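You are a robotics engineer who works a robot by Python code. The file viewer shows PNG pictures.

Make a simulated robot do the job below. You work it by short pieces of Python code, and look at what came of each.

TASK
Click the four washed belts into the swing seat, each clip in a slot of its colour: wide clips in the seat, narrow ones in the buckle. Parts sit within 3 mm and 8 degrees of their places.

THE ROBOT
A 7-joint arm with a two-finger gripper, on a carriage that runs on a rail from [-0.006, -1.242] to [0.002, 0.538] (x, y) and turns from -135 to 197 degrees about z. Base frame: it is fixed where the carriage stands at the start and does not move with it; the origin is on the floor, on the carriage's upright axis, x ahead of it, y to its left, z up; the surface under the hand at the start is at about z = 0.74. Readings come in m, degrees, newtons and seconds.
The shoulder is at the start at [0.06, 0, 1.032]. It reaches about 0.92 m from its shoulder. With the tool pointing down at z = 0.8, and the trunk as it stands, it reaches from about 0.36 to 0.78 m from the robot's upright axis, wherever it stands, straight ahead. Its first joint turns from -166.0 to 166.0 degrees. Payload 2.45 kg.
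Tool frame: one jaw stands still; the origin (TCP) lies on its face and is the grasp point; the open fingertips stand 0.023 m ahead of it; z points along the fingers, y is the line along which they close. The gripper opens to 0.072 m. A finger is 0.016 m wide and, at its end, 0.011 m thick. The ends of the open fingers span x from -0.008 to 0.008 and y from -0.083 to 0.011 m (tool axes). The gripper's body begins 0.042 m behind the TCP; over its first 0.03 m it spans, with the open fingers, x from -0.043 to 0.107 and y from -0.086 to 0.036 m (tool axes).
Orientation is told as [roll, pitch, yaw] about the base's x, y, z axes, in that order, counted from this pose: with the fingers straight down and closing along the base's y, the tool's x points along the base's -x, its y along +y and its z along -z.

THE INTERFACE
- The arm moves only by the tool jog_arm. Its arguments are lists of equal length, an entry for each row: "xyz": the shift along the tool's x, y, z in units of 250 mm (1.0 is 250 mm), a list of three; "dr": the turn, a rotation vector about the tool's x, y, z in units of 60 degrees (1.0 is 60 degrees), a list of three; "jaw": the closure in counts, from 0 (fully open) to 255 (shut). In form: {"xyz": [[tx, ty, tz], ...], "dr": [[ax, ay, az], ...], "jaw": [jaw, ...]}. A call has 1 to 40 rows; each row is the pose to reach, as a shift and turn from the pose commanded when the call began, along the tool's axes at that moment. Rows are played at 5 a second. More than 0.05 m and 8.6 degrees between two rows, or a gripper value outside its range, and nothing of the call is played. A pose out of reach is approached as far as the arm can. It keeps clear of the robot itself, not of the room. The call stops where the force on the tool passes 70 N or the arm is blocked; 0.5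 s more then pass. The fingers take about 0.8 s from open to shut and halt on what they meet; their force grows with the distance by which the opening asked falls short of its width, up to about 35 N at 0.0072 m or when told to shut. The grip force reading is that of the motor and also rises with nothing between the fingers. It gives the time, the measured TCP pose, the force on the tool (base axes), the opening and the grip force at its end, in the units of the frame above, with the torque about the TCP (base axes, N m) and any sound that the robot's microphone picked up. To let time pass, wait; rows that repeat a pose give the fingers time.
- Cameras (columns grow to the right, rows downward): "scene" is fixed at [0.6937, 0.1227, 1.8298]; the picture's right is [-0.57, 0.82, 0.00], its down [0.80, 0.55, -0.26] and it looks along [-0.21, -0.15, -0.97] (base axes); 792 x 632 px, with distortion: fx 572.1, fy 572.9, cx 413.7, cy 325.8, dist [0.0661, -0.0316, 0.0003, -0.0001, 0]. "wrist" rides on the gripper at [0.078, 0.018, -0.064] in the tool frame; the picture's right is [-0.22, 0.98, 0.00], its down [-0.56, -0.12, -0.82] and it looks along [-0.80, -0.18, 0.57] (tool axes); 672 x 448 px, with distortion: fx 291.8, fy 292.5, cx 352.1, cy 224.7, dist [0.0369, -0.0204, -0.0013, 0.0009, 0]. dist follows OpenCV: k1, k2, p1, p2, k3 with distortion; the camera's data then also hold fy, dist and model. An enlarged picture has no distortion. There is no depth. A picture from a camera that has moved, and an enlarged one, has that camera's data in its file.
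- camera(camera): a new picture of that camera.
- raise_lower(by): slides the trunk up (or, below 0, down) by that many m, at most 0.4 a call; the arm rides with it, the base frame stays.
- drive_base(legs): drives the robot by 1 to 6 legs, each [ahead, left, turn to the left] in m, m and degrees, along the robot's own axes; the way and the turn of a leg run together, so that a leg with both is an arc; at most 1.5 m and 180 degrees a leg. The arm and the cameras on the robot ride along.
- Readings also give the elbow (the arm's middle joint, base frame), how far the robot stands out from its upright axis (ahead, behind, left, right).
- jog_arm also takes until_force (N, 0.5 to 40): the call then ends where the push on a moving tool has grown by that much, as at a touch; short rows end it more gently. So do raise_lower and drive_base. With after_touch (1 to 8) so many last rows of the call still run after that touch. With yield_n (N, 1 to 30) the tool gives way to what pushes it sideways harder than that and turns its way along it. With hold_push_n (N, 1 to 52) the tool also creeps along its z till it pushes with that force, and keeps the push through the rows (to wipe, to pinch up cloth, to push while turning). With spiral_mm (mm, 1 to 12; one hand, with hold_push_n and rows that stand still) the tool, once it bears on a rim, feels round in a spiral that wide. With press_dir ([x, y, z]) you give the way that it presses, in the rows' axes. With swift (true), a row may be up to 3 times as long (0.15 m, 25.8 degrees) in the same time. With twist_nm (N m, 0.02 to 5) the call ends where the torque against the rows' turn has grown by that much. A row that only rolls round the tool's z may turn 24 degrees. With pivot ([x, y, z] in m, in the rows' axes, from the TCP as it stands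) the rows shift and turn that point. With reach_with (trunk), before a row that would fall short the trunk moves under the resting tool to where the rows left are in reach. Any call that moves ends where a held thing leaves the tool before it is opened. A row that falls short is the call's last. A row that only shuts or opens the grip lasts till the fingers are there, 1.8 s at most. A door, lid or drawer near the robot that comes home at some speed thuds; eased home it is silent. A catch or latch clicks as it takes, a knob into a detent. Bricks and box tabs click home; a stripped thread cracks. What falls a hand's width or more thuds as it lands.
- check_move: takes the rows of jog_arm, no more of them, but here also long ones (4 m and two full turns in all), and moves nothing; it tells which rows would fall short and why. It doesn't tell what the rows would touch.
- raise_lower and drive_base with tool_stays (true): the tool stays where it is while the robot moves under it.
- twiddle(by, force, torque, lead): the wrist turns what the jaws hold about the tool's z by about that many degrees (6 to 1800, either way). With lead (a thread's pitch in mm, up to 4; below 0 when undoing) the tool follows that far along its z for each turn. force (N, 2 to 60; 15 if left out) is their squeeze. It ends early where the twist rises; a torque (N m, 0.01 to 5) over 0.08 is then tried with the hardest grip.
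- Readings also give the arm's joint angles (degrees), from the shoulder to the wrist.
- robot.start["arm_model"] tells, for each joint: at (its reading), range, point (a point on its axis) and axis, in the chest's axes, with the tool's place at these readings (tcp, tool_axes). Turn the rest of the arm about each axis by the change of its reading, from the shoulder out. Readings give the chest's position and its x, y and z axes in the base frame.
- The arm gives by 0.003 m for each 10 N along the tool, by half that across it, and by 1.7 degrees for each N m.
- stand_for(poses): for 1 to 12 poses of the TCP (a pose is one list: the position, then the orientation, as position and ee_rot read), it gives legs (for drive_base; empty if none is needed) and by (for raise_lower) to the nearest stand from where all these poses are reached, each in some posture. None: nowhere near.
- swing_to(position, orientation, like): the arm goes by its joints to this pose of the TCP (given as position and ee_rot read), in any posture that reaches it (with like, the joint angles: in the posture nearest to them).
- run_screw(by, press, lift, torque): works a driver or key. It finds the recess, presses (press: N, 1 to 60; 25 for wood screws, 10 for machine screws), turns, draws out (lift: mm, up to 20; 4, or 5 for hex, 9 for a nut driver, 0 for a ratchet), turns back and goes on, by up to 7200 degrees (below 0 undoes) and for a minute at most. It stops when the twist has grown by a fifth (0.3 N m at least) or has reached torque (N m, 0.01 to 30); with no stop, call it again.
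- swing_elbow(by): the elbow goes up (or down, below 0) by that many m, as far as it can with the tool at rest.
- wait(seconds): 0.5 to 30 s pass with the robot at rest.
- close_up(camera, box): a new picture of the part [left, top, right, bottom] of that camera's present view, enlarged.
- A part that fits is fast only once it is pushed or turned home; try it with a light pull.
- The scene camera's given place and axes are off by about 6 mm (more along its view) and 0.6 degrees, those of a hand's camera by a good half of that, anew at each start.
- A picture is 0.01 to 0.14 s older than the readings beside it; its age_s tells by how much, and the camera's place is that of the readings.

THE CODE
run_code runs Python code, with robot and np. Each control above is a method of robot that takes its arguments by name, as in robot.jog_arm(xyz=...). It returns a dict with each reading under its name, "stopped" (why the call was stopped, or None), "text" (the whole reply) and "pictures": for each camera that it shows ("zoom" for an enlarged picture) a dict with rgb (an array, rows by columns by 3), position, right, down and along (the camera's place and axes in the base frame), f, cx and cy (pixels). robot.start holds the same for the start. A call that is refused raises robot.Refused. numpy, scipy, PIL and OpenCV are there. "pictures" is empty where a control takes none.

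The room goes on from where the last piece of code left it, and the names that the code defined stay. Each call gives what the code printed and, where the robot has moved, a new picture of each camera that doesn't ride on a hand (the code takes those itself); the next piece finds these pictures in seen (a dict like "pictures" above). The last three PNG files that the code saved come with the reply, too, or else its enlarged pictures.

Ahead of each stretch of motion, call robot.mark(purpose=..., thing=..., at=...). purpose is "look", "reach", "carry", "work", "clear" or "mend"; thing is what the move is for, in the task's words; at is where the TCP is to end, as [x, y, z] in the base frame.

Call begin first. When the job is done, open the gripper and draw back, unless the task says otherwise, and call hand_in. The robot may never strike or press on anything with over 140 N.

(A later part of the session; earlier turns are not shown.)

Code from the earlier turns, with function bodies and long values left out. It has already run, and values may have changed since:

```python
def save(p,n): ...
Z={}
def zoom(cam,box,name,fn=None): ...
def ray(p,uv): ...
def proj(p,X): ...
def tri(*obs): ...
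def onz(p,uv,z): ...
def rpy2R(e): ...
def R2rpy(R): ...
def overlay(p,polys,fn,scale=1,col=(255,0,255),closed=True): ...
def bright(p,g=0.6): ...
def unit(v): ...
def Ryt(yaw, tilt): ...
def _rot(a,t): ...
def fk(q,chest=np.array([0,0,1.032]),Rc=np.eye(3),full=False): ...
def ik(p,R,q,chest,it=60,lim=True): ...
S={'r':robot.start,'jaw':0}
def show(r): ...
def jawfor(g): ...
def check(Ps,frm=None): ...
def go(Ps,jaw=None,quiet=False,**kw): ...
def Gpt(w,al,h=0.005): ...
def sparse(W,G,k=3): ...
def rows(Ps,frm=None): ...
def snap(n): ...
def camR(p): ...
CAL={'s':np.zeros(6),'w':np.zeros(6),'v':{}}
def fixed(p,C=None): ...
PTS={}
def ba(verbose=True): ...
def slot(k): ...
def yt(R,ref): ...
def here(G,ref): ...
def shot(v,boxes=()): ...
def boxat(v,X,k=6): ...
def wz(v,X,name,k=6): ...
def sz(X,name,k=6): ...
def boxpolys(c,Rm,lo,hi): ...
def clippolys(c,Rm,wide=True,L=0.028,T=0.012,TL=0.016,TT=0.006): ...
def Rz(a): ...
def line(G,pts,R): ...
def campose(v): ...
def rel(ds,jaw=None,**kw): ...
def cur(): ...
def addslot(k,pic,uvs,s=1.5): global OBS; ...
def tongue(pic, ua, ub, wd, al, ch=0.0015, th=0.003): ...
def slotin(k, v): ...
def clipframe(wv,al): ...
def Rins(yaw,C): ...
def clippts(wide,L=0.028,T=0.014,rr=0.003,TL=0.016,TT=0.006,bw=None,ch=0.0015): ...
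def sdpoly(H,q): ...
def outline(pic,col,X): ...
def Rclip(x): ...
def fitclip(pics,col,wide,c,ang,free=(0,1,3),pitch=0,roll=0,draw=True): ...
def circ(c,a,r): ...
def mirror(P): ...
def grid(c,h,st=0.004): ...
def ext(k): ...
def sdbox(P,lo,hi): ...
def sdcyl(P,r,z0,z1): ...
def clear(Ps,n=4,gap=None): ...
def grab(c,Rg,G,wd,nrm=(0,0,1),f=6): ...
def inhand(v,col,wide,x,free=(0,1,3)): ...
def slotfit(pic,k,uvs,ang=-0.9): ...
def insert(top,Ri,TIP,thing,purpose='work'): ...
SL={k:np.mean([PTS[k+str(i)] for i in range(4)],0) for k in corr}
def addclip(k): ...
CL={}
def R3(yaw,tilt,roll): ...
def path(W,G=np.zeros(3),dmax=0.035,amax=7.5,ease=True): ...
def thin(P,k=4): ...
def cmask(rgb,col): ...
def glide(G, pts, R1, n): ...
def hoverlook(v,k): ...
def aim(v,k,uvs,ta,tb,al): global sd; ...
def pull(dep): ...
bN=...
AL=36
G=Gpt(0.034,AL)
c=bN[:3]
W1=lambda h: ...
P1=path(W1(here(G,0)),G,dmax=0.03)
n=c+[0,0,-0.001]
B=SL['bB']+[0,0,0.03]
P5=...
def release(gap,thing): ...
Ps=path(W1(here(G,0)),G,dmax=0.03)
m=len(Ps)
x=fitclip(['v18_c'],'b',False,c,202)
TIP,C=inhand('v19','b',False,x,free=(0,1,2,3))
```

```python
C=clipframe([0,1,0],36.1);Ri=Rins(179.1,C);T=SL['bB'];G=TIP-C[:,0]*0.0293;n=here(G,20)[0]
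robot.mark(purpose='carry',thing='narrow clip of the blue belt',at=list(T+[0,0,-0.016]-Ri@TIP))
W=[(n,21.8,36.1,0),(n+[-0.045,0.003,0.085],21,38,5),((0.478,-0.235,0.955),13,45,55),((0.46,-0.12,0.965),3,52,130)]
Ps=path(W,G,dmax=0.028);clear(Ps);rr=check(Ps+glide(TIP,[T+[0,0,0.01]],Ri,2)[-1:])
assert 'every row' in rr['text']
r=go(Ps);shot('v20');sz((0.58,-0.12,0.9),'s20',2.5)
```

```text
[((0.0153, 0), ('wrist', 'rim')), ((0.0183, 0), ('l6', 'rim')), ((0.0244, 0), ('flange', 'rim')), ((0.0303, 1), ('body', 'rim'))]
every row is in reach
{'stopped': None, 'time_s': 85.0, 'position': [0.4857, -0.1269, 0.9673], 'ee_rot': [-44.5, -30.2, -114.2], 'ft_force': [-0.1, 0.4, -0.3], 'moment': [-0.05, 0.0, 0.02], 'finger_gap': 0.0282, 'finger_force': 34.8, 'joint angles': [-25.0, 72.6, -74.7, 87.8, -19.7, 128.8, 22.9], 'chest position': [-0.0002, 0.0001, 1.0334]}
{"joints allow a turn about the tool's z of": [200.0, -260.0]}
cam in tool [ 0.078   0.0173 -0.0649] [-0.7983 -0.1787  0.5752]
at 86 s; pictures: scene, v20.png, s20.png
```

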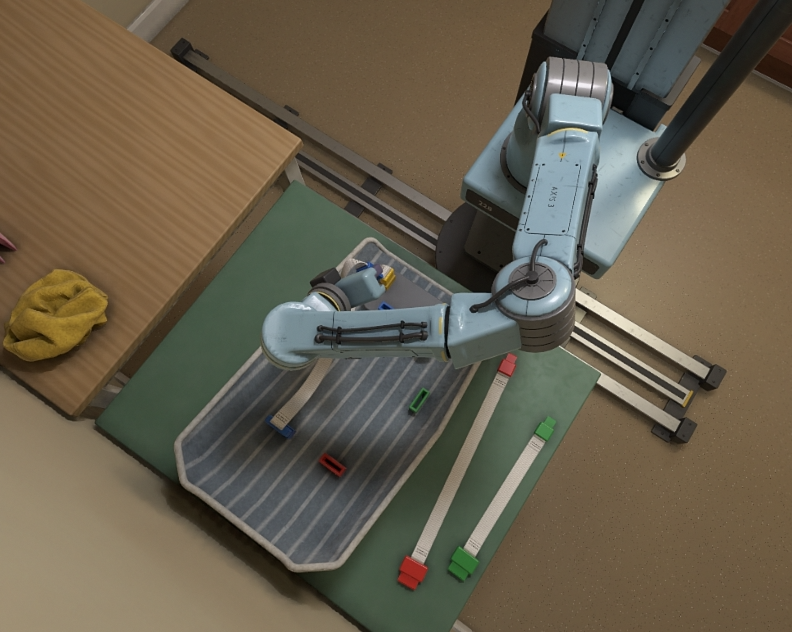

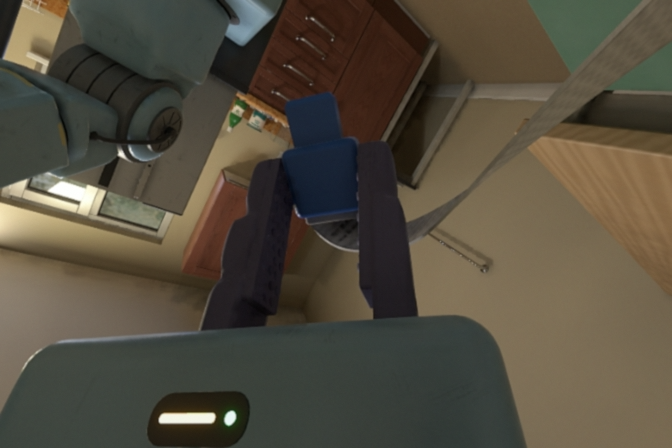

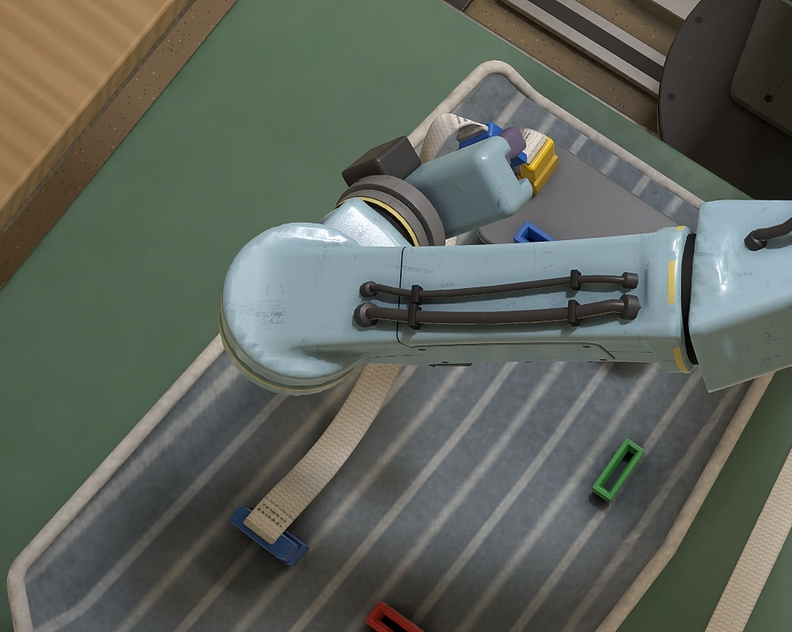

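```python
Ps=glide(TIP,[T+[-0.002,-0.004,0.04],T+[0,0,0.012]],Ri,9);clear(Ps,5,0.028);rr=check(Ps+line(TIP,[T+[0,0,-0.023]],Ri));assert 'every row' in rr['text']
r=go(Ps);print(r['elbow']);hoverlook('v21','bB');sz((0.52,-0.1,0.88),'s21',4)
```

```text
[((0.0289, 8), ('fing', 'slotbB')), ((0.0313, 8), ('fing', 'clipyB')), ((0.0357, 8), ('fing', 'slotrB')), ((0.0417, 8), ('cam', 'clipyS')), ((0.0459, 8), ('fing', 'plate'))]
every row is in reach
{'stopped': None, 'time_s': 88.4, 'position': [0.4902, -0.0981, 0.8934], 'ee_rot': [0.4, -53.7, 178.7], 'ft_force': [-0.6, 1.2, -0.5], 'moment': [-0.05, -0.03, 0.0], 'finger_gap': 0.0282, 'finger_force': 34.9, 'joint angles': [-27.9, 91.3, -86.1, 86.7, -16.7, 147.8, 53.8], 'chest position': [0.0003, 0.0008, 1.036]}
{"joints allow a turn about the tool's z of": [130.0, -320.0]}
[0.4367, 0.1572, 1.0231]
cam in tool [ 0.0781  0.0172 -0.0647] [-0.7984 -0.1785  0.5749]
[[445.9, 116.2], [232.0, 165.8], [178.9, 144.4], [424.4, 85.6]]
tip [ 0.4714 -0.0829  0.8555]
at 89 s; pictures: scene, v21.png, v21_s.png, s21.png
```

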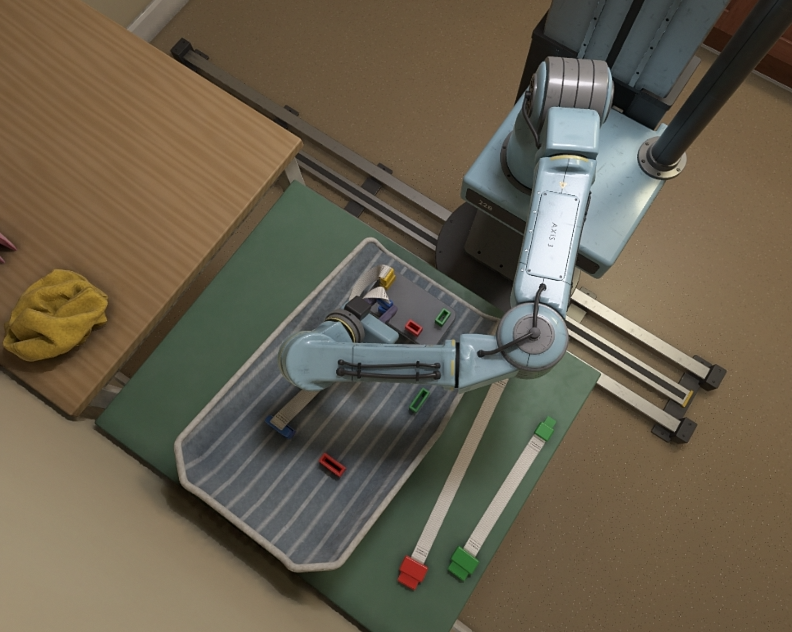

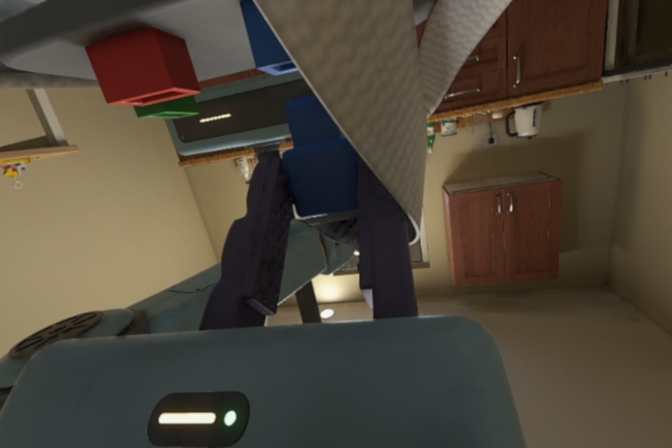

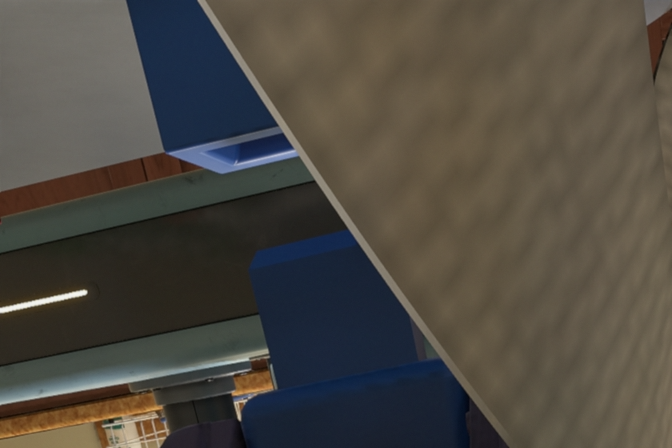

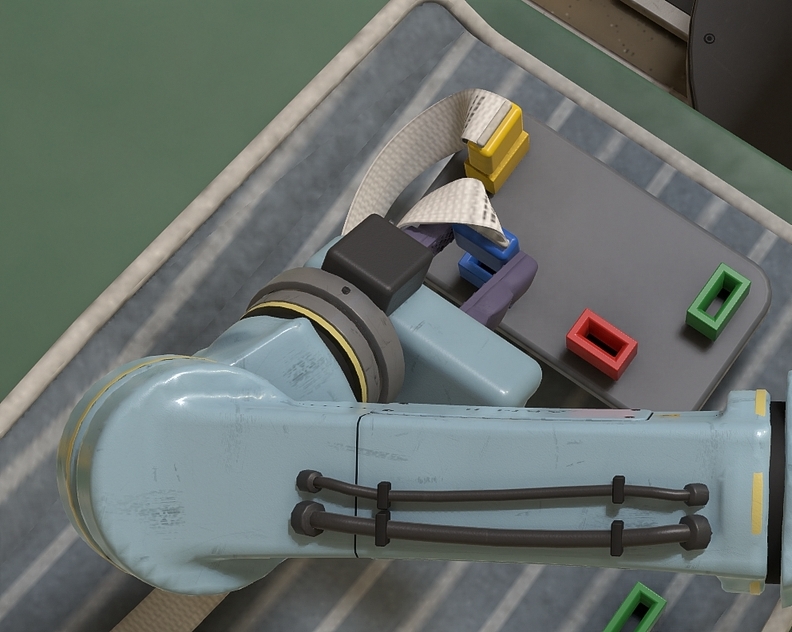

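```python
p=wz('v21',SL['rB'],'rB',4);print(proj(fixed(p),np.array([PTS['rB'+str(i)] for i in range(4)])).round(1).tolist());save(bright(p),'v21_rB.png')
pt,Rt=campose('v21');print(proj(fixed(Z['v21_s'],{'w':CAL['w'],'v':{}}),pt+Rt@(TIP-0.0015*C[:,0]-0.003*C[:,2]-0.009*C[:,1])))
```

```text
[[519.8, 195.9], [295.2, 258.6], [162.3, 251.1], [403.8, 175.0]]
[[246.2663 261.5543]]
at 89 s; pictures: v21_rB.png
```

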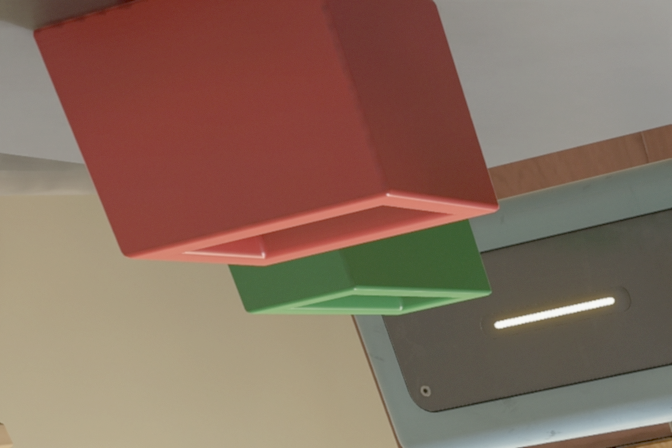

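```python
addslot('rB','v21_rB',[(498,210),(268,264),(125,257),(388,194)],2);addslot('gB','v21_rB',[(491,294),(403,313),(247,312),(355,288)],2)
addslot('gB','buckle',[(529,316),(563,338),(521,397),(487,374)]);addslot('bB','v21_s',[None,(220,174),(164,152),None],1.2)
sd=ba(False);print(CAL['v']['v21'])
for k in list(SL): SL[k]=slot(k)
top=slotin('bB','v21');print(top,cur()[0]+cur()[1]@TIP,np.array(S['r']['position'])+cur()[1]@TIP)
print(slotfit('v21_rB','rB',[(498,210),(268,264),(125,257),(388,194)])-SL['rB']+SL['bB'])
```

```text
cost 44.07729934774893 n 131 scene [-0.0033  0.0011 -0.0151  0.0039  0.0086  0.0093] wrist [-0.0024 -0.0014  0.005  -0.0044 -0.004  -0.0022] sd [0.0003 0.0005 0.0004 0.0013 0.0013 0.0014] pad [ 0.0005 -0.0009]
[ 0.001  -0.0004 -0.0001  0.0002  0.0001  0.0002]
yB [ 0.4219 -0.1151  0.8442] ex [ 0.0283 -0.0007 -0.    ] ey [0.0004 0.0164 0.0001] sd [0.0004 0.0005 0.0005]
bB [ 0.4696 -0.084   0.8442] ex [ 0.016  -0.0001 -0.0003] ey [0.0005 0.0278 0.0001] sd [0.0004 0.0005 0.0006]
rB [ 0.4704 -0.0242  0.8442] ex [ 0.016  -0.0001 -0.    ] ey [0.0005 0.0277 0.    ] sd [0.0005 0.0005 0.0005]
yS [ 0.564  -0.1657  0.7942] ex [ 0.0441 -0.0009 -0.    ] ey [0.0003 0.0161 0.0001] sd [0.0004 0.0004 0.0005]
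gS [0.568  0.0546 0.7941] ex [ 0.0444 -0.0005 -0.0004] ey [0.     0.0153 0.0001] sd [0.0006 0.0006 0.001 ]
bS [ 0.7453 -0.114   0.8498] ex [ 0.0165 -0.0002 -0.0002] ey [0.0003 0.0446 0.0003] sd [0.0005 0.0004 0.0005]
rS [ 0.7472 -0.0038  0.8498] ex [ 0.0164  0.0002 -0.0001] ey [0.0004 0.0441 0.0003] sd [0.0007 0.0006 0.0008]
gB [0.4241 0.0085 0.8442] ex [ 0.0289 -0.0008 -0.    ] ey [ 0.      0.0158 -0.0001] sd [0.0007 0.0006 0.0006]
[ 0.4698 -0.0829  0.8444] [ 0.4714 -0.0829  0.8555] [ 0.4732 -0.0831  0.8556]
res [ 1.1 -0.4 -3.3  0.3  1.9  0.  -0.   0.1]
[ 0.4697 -0.0827  0.8444]
at 89 s; pictures: none, as the robot has not moved
```

```python
def pull(dep):
    r=S['r'];f0=r['ft_force'][2];u=f0*0.00028+0.0012
    r=rel([(0,0,u*k) for k in(0.55,1,1,1)],quiet=True);print('pull',dep(),r['ft_force'],r.get('mean force'),r['moment'],r.get('heard'))
    f=r['mean force'][2]
    if f>-3 and not r.get('heard'):
        k=np.clip(u/max(f0-f,0.1),0.00026,0.00058)*0.9
        r=rel([(0,0,(f+4.2)*k)]*3,quiet=True);print('pull',dep(),r['ft_force'],r.get('mean force'),r['moment'],r.get('heard'))
    return r['mean force'][2]<-2.8 and not r.get('heard')
TIP=TIP-0.0006*C[:,0]+0.0003*C[:,1]
print(insert(top,Ri,TIP,'narrow clip of the blue belt'))
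shot('v22');wz('v22',top+[0,0,0.008],'s',3);show(S['r']);sz((0.46,-0.1,0.87),'s22',6)
```

```text
entry [ 0.0007 -0.0006 -0.008 ] [1.1, 0.5, 0.7] None
press [-0.0004 -0.0001 -0.0148] [-2.2, 3.4, 23.2] [0.3, 0.14, -0.06] None heard snap
pull [ 0.0012 -0.0013 -0.0158] [3.1, 2.4, -2.9] [2.56, 1.21, -3.06] [-0.19, -0.03, -0.04] None
True
cam in tool [ 0.078   0.0172 -0.0648] [-0.7984 -0.1781  0.5751]
{'stopped': None, 'time_s': 93.2, 'position': [0.4875, -0.0979, 0.8658], 'ee_rot': [0.3, -53.8, 178.7], 'ft_force': [3.1, 2.4, -2.9], 'moment': [-0.19, -0.03, -0.04], 'finger_gap': 0.0277, 'finger_force': 34.2, 'joint angles': [-27.9, 92.3, -83.7, 86.7, -12.1, 143.8, 58.7], 'chest position': [0.0008, -0.0001, 1.0312]}
{'mean force': [2.56, 1.21, -3.06], "joints allow a turn about the tool's z of": [130.0, -330.0]}
at 93 s; pictures: scene, v22.png, v22_s.png, s22.png
```

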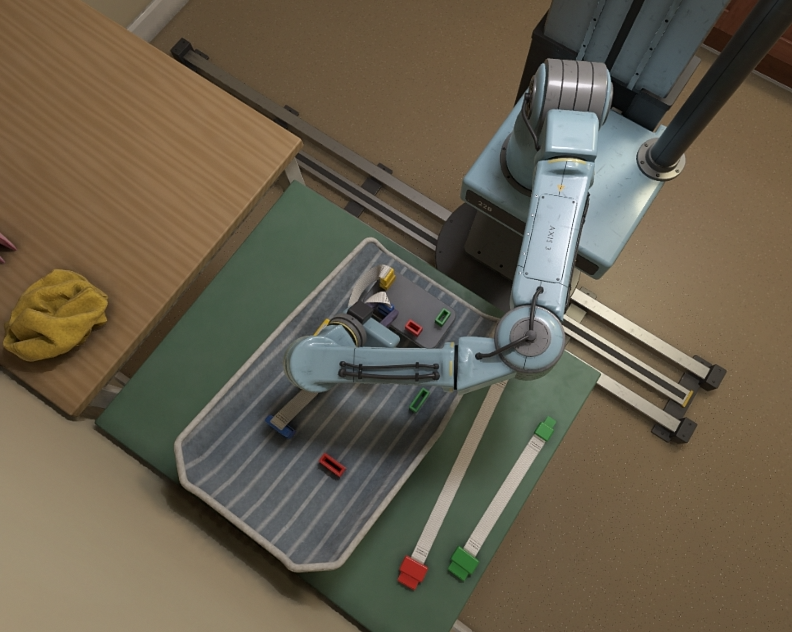

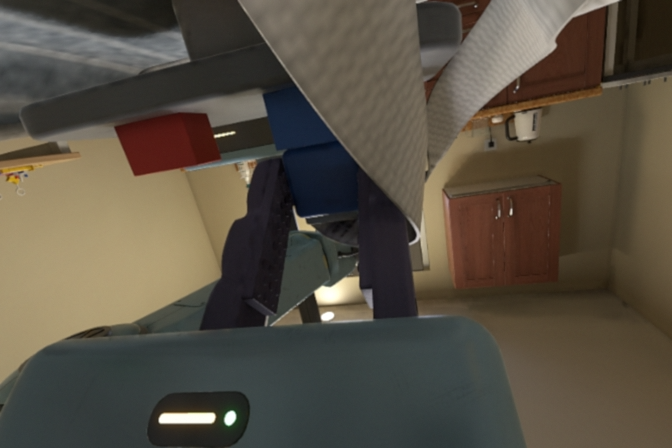

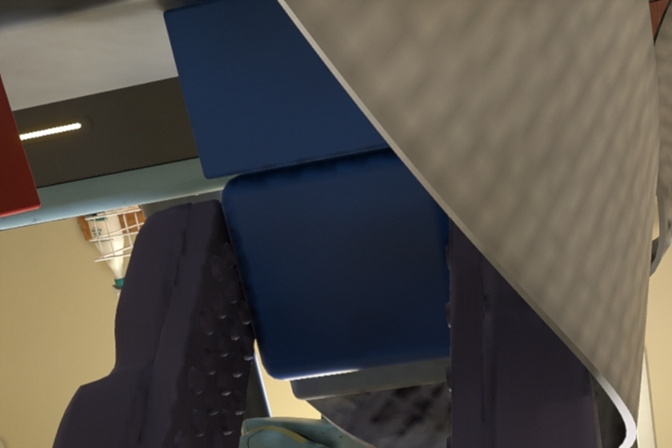

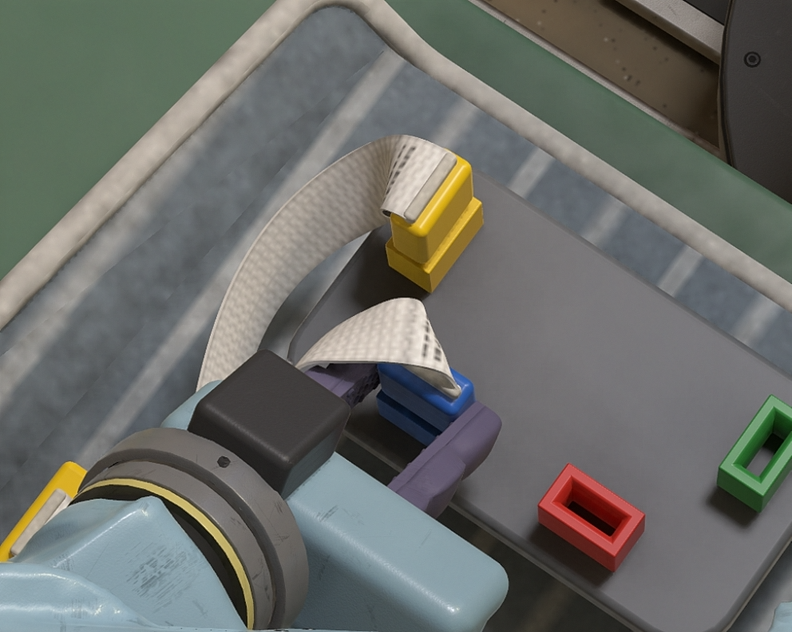

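```python
assert release(0.042,'narrow clip of the blue belt')
addclip('bB');G=np.array([-0.002,-0.0175,0.017]);h=here(G,-180);p,R=cur()
Ps=path([h,(h[0]-R[:,2]*0.034,h[1],h[2]),(h[0]+[0.04,0.035,0.06],-168,-46)],G,dmax=0.016);clear(Ps,4,0.042);rr=check(Ps);assert 'every row' in rr['text']
robot.mark(purpose='clear',thing='narrow clip of the blue belt',at=list(Ps[-1][0]))
r=go(Ps);shot('v23');sz((0.55,-0.1,0.87),'s23',3)
```

```text
release [-0.1, 0.3, 0.6] 0.0412 None
[((0.0011, 0), ('fing', 'clipbB')), ((0.0011, 0), ('fing', 'slotbB')), ((0.0071, 0), ('fing', 'slotrB')), ((0.0179, 0), ('fing', 'plate'))]
every row is in reach
{'stopped': None, 'time_s': 96.4, 'position': [0.5303, -0.0612, 0.9278], 'ee_rot': [0.2, -46.0, -168.1], 'ft_force': [-0.7, -0.2, 0.0], 'moment': [0.01, 0.01, 0.0], 'finger_gap': 0.0412, 'finger_force': 0.0, 'joint angles': [-33.1, 84.6, -86.0, 83.1, -9.3, 137.1, 61.1], 'chest position': [-0.0012, 0.0004, 1.0335]}
{"joints allow a turn about the tool's z of": [140.0, -310.0]}
cam in tool [ 0.078   0.0172 -0.0648] [-0.7985 -0.1782  0.5751]
at 96 s; pictures: scene, v23.png, s23.png
```

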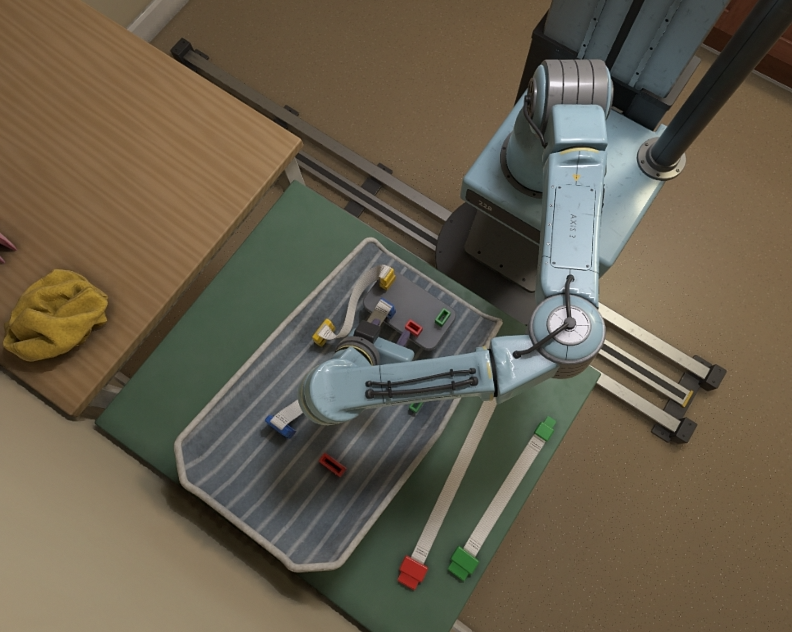

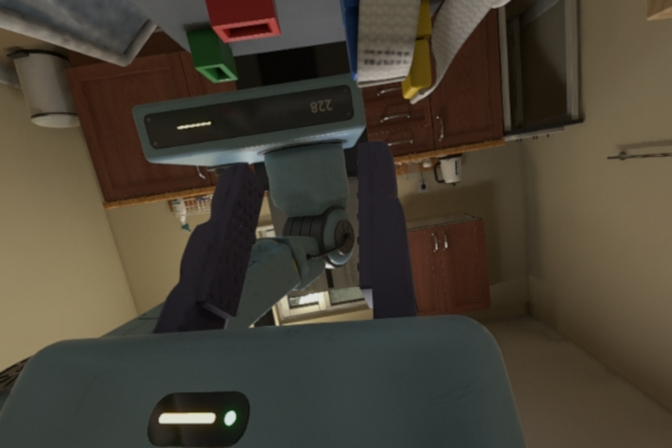

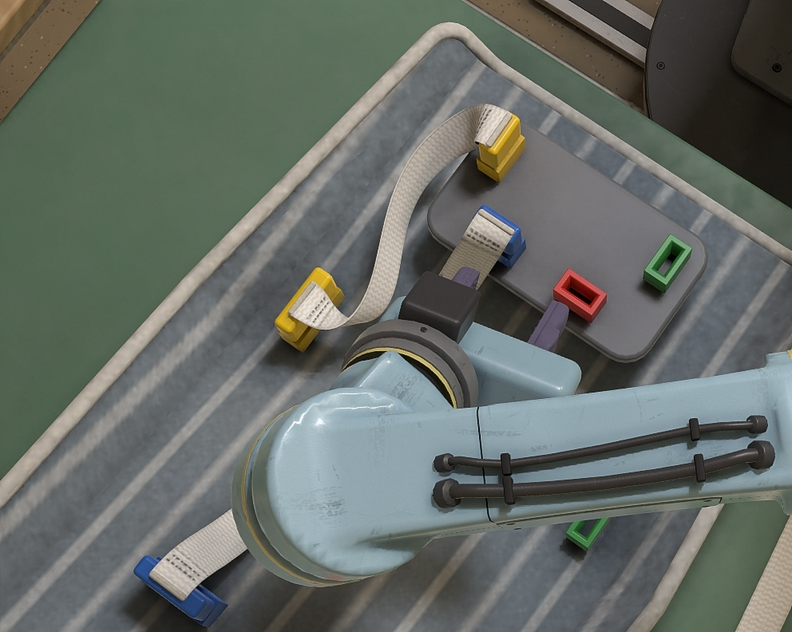

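```python
Ri=Ryt(-91,-30);c=SL['yB']+[0,0,0.0145];G=np.array([-0.002,-0.0175,0.017])
robot.mark(purpose='mend',thing='narrow clip of the yellow belt',at=list(c-Ri@G))
Ps=path([here(G,-170),(c+[0.008,0.028,0.052],-98,-31),(c-Ri[:,2]*0.028,-91,-30)],G,dmax=0.02);clear(Ps,4,0.042);clear(line(G,[c],Ri),5,0.042);rr=check(Ps+line(G,[c],Ri));assert 'every row' in rr['text']
r=go(Ps);print(r['elbow']);shot('v24');p=wz('v24',c,'s',3)
Rc=Rz(-0.9)@np.array([[0,1,0],[0,0,-1],[-1,0,0.]])
overlay(bright(fixed(p),0.8),boxpolys(SL['yB']+[0,0,0.0132],Rc,(-.013,-.014,-.006),(.013,.014,.006))+[[PTS['yB'+str(i)] for i in range(4)]],'v24_s.png');print(here(G,-90))
print(proj(fixed(p),np.array([PTS['yB'+str(i)] for i in range(4)])).round(1).tolist())
```

```text
[((0.008, 13), ('fing', 'clipyB')), ((0.0132, 13), ('fing', 'clipbB')), ((0.0298, 13), ('fing', 'slotbB')), ((0.0307, 13), ('fing', 'slotyB'))]
[((0.0037, 0), ('fing', 'clipyB')), ((0.0056, 0), ('fing', 'slotyB')), ((0.013, 0), ('fing', 'clipbB')), ((0.0157, 0), ('fing', 'slotbB')), ((0.0205, 0), ('fing', 'plate'))]
every row is in reach
{'stopped': None, 'time_s': 99.7, 'position': [0.4414, -0.0919, 0.8951], 'ee_rot': [0.3, -30.0, -91.1], 'ft_force': [-0.3, -0.9, 0.8], 'moment': [0.01, 0.01, -0.01], 'finger_gap': 0.0412, 'finger_force': 0.0, 'joint angles': [-54.0, 85.6, -91.1, 130.5, 58.5, 69.2, -1.9], 'chest position': [-0.0004, 0.0003, 1.0293]}
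{"joints allow a turn about the tool's z of": [200.0, -310.0]}
[0.327, 0.3072, 1.0602]
cam in tool [ 0.078   0.0172 -0.0648] [-0.7984 -0.1782  0.5752]
(array([ 0.4214, -0.102 ,  0.8803]), np.float64(-91.22810918026427), np.float64(-30.219162163768488))
[[257.9, 170.0], [213.1, 119.8], [411.6, 79.2], [433.4, 133.7]]
at 100 s; pictures: scene, v24.png, v24_s.png
```

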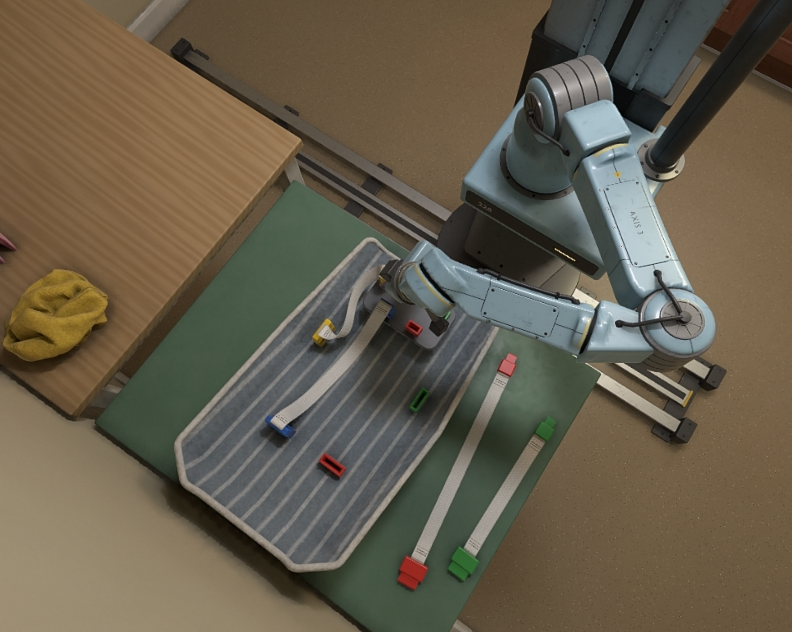

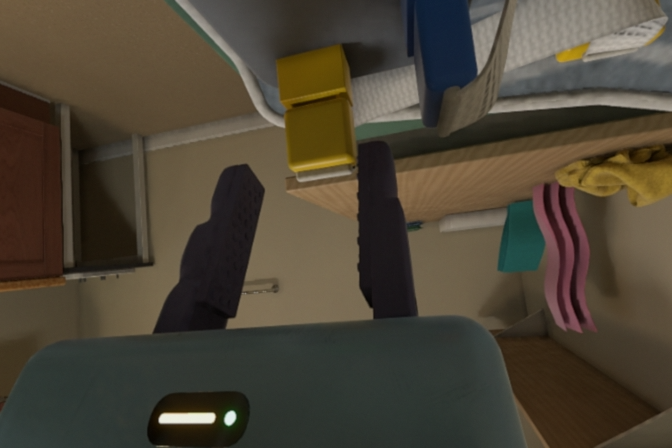

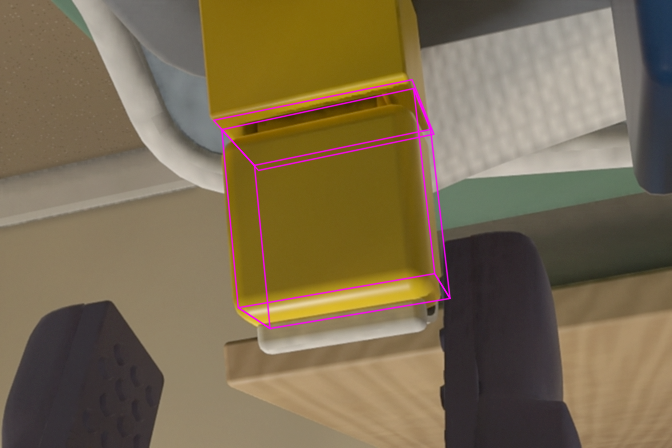

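```python
top=SL['yB']+[-0.0007,0,0];c=top+[0,-0.0003,0.015]
r=go(line(G,[c-Ri[:,2]*z for z in(0.023,0.018,0.013,0.008,0.003,0)],Ri),until_force=6);assert not r['stopped']
d=-Ri[:,1]*0.003
r=rel([d,d,d],jaw=[jawfor(0.036),jawfor(0.032),255])
shot('v25');wz('v25',c,'s',3)
p,R=cur();TIP=R.T@(top+[0,0,-0.0143]-p);print(TIP)
```

```text
{'stopped': None, 'time_s': 101.4, 'position': [0.4388, -0.105, 0.8732], 'ee_rot': [0.0, -29.7, -91.0], 'ft_force': [0.3, 0.9, -0.1], 'moment': [0.04, 0.02, 0.01], 'finger_gap': 0.0412, 'finger_force': 0.1, 'joint angles': [-51.7, 87.1, -88.4, 130.5, 62.8, 68.0, -4.0], 'chest position': [-0.0005, 0.0005, 1.0293]}
{"joints allow a turn about the tool's z of": [200.0, -310.0]}
{'stopped': None, 'time_s': 102.4, 'position': [0.4376, -0.1058, 0.8733], 'ee_rot': [-0.1, -29.7, -91.0], 'ft_force': [-0.5, 0.2, -0.7], 'moment': [-0.03, 0.03, -0.01], 'finger_gap': 0.0276, 'finger_force': 34.4, 'joint angles': [-51.9, 87.0, -88.3, 131.0, 63.0, 67.9, -4.3], 'chest position': [-0.0005, 0.0004, 1.0293]}
{'mean force': [-0.08, 0.53, 0.12], "joints allow a turn about the tool's z of": [200.0, -310.0]}
cam in tool [ 0.078   0.0172 -0.0648] [-0.7985 -0.1781  0.5751]
[ 0.0142 -0.0157  0.0429]
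at 102 s; pictures: scene, v25.png, v25_s.png
```

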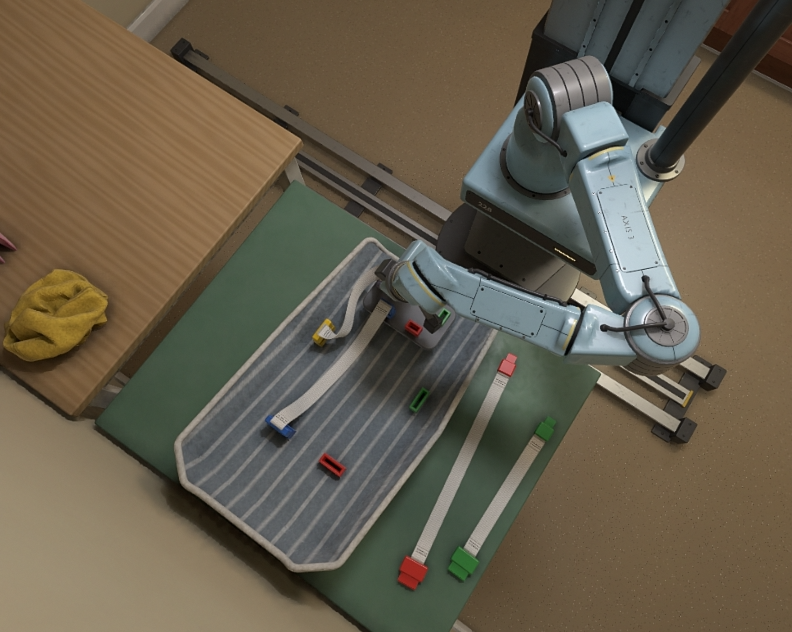

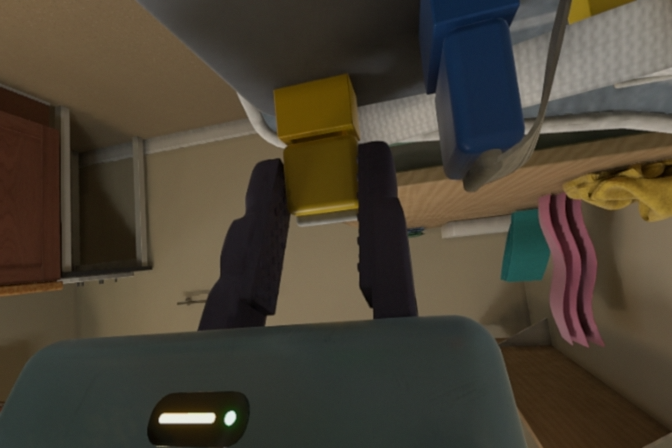

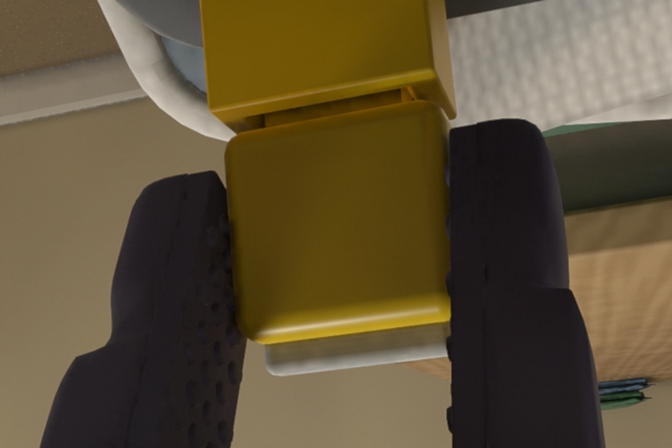

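```python
dep=lambda:cur()[0]+cur()[1]@TIP-top
r=rel([(0,0,z) for z in(0.003,0.008,0.013,0.017)],until_force=7);assert not r['stopped']
r=rel([(0,0,-z) for z in(0.003,0.006,0.009,0.012,0.0145,0.017,0.019,0.021,0.023,0.025)],until_force=25);print(dep())
if 'snap' in str(r.get('heard')): print(pull(dep))
shot('v26');wz('v26',c,'s',3)
```

```text
{'stopped': None, 'time_s': 103.6, 'position': [0.4371, -0.1055, 0.8925], 'ee_rot': [0.0, -29.7, -91.0], 'ft_force': [0.0, 0.7, 0.6], 'moment': [0.0, 0.01, 0.02], 'finger_gap': 0.0276, 'finger_force': 35.2, 'joint angles': [-52.1, 84.9, -90.1, 130.9, 60.2, 67.9, -4.0], 'chest position': [-0.0004, 0.0004, 1.0293]}
{"joints allow a turn about the tool's z of": [200.0, -310.0]}
{'stopped': None, 'time_s': 105.9, 'position': [0.4371, -0.1041, 0.8734], 'ee_rot': [-0.5, -29.9, -90.6], 'ft_force': [-2.9, -2.5, 18.2], 'moment': [-0.07, 0.36, 0.04], 'finger_gap': 0.0276, 'finger_force': 34.6, 'joint angles': [-51.9, 87.5, -88.1, 130.8, 63.1, 68.0, -4.4], 'chest position': [-0.0002, 0.0002, 1.0294]}
{"joints allow a turn about the tool's z of": [190.0, -310.0], 'heard': 'snap'}
[-0.0009  0.001  -0.0146]
pull [-0.0008  0.0017 -0.0154] [-1.3, -2.2, -0.3] [-1.79, 0.2, 1.35] [-0.04, 0.19, 0.0] None
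pull [-0.001   0.0016 -0.0162] [-2.7, -1.0, -7.0] [-2.46, -1.66, -3.03] [0.01, 0.11, -0.02] None
True
cam in tool [ 0.078   0.0172 -0.0648] [-0.7984 -0.1782  0.5752]
at 108 s; pictures: scene, v26.png, v26_s.png
```

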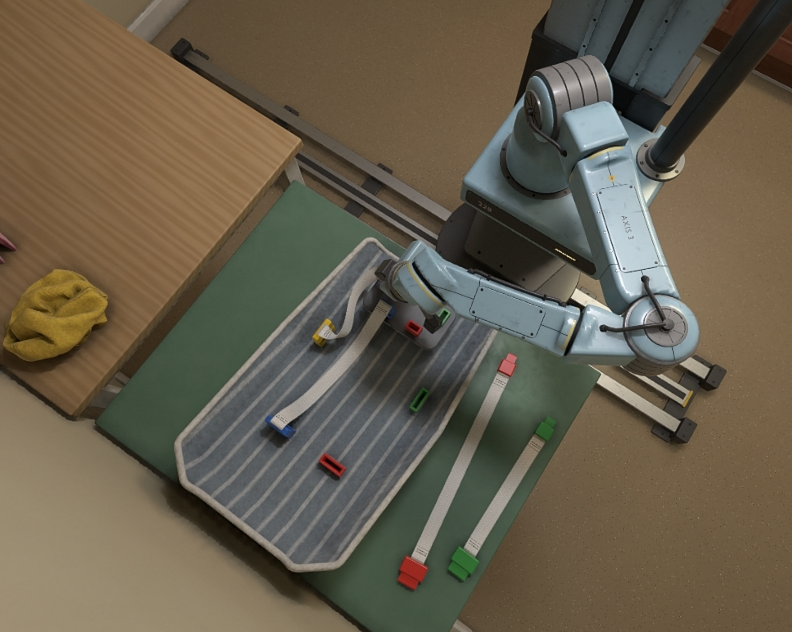

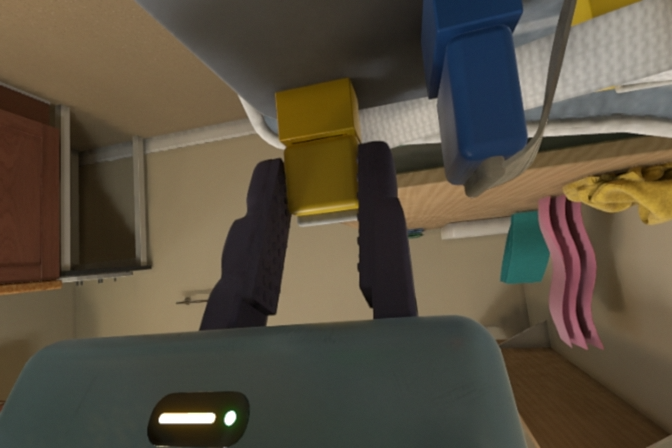

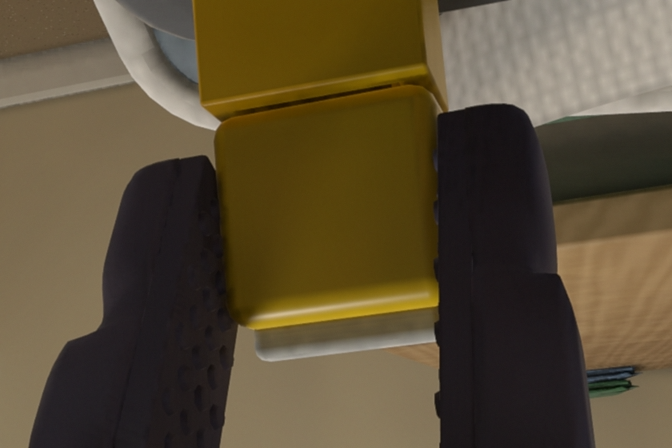

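```python
def release(gap,thing):
    p,R=cur();robot.mark(purpose='clear',thing=thing,at=list(p+R[:,1]*0.002));F=(np.array(S['r'].get('mean force',S['r']['ft_force']))+S['r']['ft_force'])/2;d=F*[0.0002,0.0002,0.0004]+[0,0,-0.0005]
    r=rel([d,d,d+R[:,1]*0.0015],jaw=[255,jawfor(gap),jawfor(gap)],quiet=True);print('release',r['ft_force'],r['finger_gap'],r.get('heard'));return not r.get('heard')
assert release(0.042,'narrow clip of the yellow belt')
shot('v27');wz('v27',c,'s',3)
for k,pic in(('rW','rg_wide'),('gW','rg_wide'),('rN','rg_narrow'),('gN','rg_narrow')): CL[k]=fitclip([pic],k[0],k[1]=='W',CL[k][:3],CL[k][3],draw=False)
AL=50;G=Gpt(0.05,AL);c=CL['gW'][:3];h=here(G,-90)
W=[h,(h[0]+[0.001,0.014,0.04],-88,-29),((0.56,0.11,0.95),60,5),(c+[-0.025,-0.003,0.09],172,47),(c+[0,0,0.022],178.8,AL)]
P1=path(W,G,amax=8.3);print(len(P1));clear(P1,4,0.042);P2=line(G,[c],Ryt(178.8,AL));T=SL['gS']+[0,0,0.03]
P3=path([(c,178.8,50),(c+[0,0,0.045],177,44),((0.72,0.26,0.86),155,15),((0.6,0.13,0.885),112,-25),(T+[0,0.004,0.033],90,-39.5),(T-[0,0,0.02],89.1,-40)],G)
n=np.array([0.51,0.265,0.7465])
P4=path([(T,89,-40),((0.54,0.16,0.885),35,5),(n,-50,44)],G);P5=path([(n,-50,44),((0.45,0.16,0.88),20,0),(SL['gB']+[0,0,0.01],89,-46)],G)
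check(thin(P1)+P2+thin(P3)+thin(P4)+thin(P5))
```

```text
release [0.5, -0.2, 0.2] 0.042 None
cam in tool [ 0.078   0.0172 -0.0648] [-0.7984 -0.1782  0.5751]
clip [0.8155 0.2073 0.7477] yaw,pitch,roll [7. 0. 0.] med 0.84
clip [0.7534 0.2748 0.7477] yaw,pitch,roll [-1.1  0.   0. ] med 0.78
clip [0.4156 0.1582 0.7477] yaw,pitch,roll [187.2   0.    0. ] med 0.72
clip [0.4801 0.2794 0.7477] yaw,pitch,roll [179.3   0.    0. ] med 0.68
38
[((0.0015, 0), ('fing', 'clipyB')), ((0.0157, 0), ('fing', 'clipbB')), ((0.0159, 0), ('fing', 'slotyB')), ((0.0218, 0), ('fing', 'slotbB'))]
every row is in reach
at 109 s; pictures: scene, v27.png, v27_s.png
```

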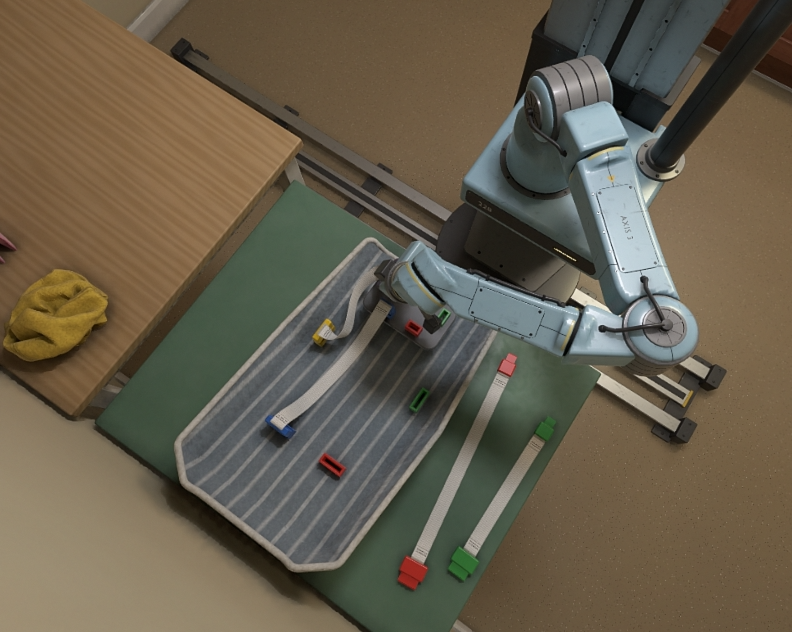

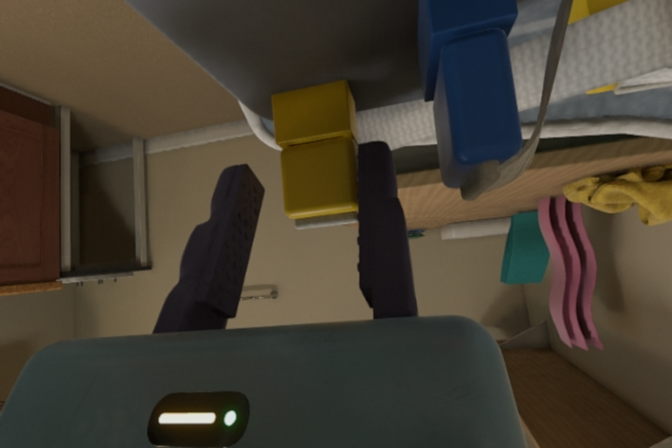

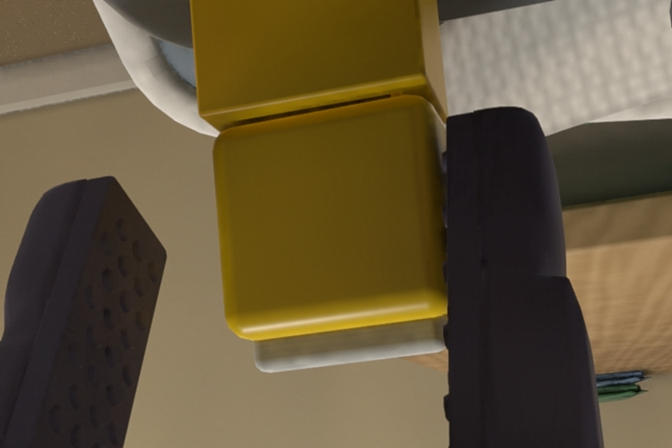

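```python
def sim(Ps,q=None,k=4):
    q=np.array(q if q is not None else S['r']['joint angles'],float);ch=np.array(S['r']['chest position'])
    for i,(p,R) in enumerate(Ps):
        q,e=ik(p,R,q,ch)
        if i%k==k-1 or i==len(Ps)-1: print(i,q.round(0),round(e,4),'elbow',fk(q,ch,full=True)[2][3].round(3))
    return q
# validate on the blue carry
g=np.array([-0.0034,-0.0148,0.019]);n_=np.array([0.5968,-0.3306,0.748])
sim(path([(n_,21.8,36.1,0),(n_+[-0.045,0.003,0.085],21,38,5),((0.478,-0.235,0.955),13,45,55),((0.46,-0.12,0.965),3,52,130)],g),[14.7,82.8,-26.5,42.8,-29.3,98.7,-77.0],k=50)
print('green');q=sim(P1+P2);q=sim(P3,q,8);q=sim(P4,q,8);q=sim(P5,q,8)
```

```text
23 [-25.  71. -73.  88. -20. 128.  25.] 0.0001 elbow [0.427 0.129 1.151]
green
3 [-60.  76. -93. 133.  59.  66. -17.] 0.0 elbow [0.287 0.323 1.132]
7 [-65.  63. -89. 133.  62.  63. -45.] 0.0 elbow [0.247 0.311 1.216]
11 [-63.  52. -81. 127.  55.  63. -68.] 0.0 elbow [0.239 0.271 1.276]
15 [-58.  47. -71. 117.  40.  66. -85.] 0.0 elbow [0.25  0.24  1.299]
19 [ -55.   47.  -62.  105.   24.   71. -100.] 0.0 elbow [0.266 0.232 1.294]
23 [ -54.   51.  -56.   94.   11.   70. -114.] 0.0 elbow [0.276 0.248 1.271]
27 [ -57.   55.  -52.   88.    5.   57. -125.] 0.0 elbow [0.276 0.273 1.243]
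31 [ -57.   59.  -47.   88.    6.   29. -133.] 0.0 elbow [0.283 0.287 1.214]
35 [ -47.   68.  -36.   83.    7.   -6. -138.] 0.0 elbow [0.343 0.266 1.153]
38 [ -44.   75.  -35.   78.    9.  -11. -136.] 0.0 elbow [0.361 0.265 1.101]
7 [ -31.   60.  -20.   64.   -4.   60. -152.] 0.0 elbow [0.382 0.182 1.201]
15 [  -7.   45.  -10.   99.   27.   64. -156.] 0.0 elbow [0.37  0.032 1.293]
20 [   6.   52.   -4.  109.   49.   57. -170.] 0.0002 elbow [ 0.401 -0.041  1.249]
7 [-44.  42. -39. 112.  37.  45. -87.] 0.0 elbow [0.287 0.189 1.31 ]
15 [-50.  62. -48.  84.  17.  98. -39.] 0.0 elbow [0.322 0.265 1.195]
23 [-43.  77. -45.  83.  47. 110. -17.] 0.0002 elbow [0.372 0.254 1.095]
7 [-62.  59. -58. 104.  32.  83. -40.] 0.0 elbow [0.254 0.302 1.224]
15 [ -52.   34.  -45.  140.   83.   37. -128.] 0.0001 elbow [0.237 0.179 1.35 ]
23 [  46.   46.   29.  134.   36.   36. -165.] 0.0 elbow [ 0.29  -0.213  1.291]
at 109 s; pictures: none, as the robot has not moved
```

```python
robot.mark(purpose='reach',thing='wide clip of the green belt',at=list(P2[0][0]));m=len(P1)
r=go(P1,jaw=np.interp(range(m),[0,6,20,m],[jawfor(.042)]*2+[jawfor(.057)]*2))
shot('v28');wz('v28',c+[0.008,0,0],'c',3);x=fitclip(['v28_c'],'g',True,c,-1.1);print(here(G,180))
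```

```text
{'stopped': None, 'time_s': 117.0, 'position': [0.7408, 0.2521, 0.7851], 'ee_rot': [0.1, 50.2, 178.7], 'ft_force': [0.7, 1.0, 0.3], 'moment': [-0.02, -0.03, -0.06], 'finger_gap': 0.0566, 'finger_force': 0.0, 'joint angles': [-45.0, 73.4, -35.3, 79.6, 7.5, -10.0, -135.6], 'chest position': [0.0002, -0.0004, 1.0326]}
{"joints allow a turn about the tool's z of": [360.0, -170.0]}
cam in tool [ 0.078   0.0172 -0.0648] [-0.7985 -0.1782  0.5751]
clip [0.7536 0.2718 0.7477] yaw,pitch,roll [-0.7  0.   0. ] med 0.7
(array([0.754 , 0.2741, 0.7708]), np.float64(178.71255148812392), np.float64(50.213686746433844))
at 117 s; pictures: scene, v28.png, v28_c.png
```

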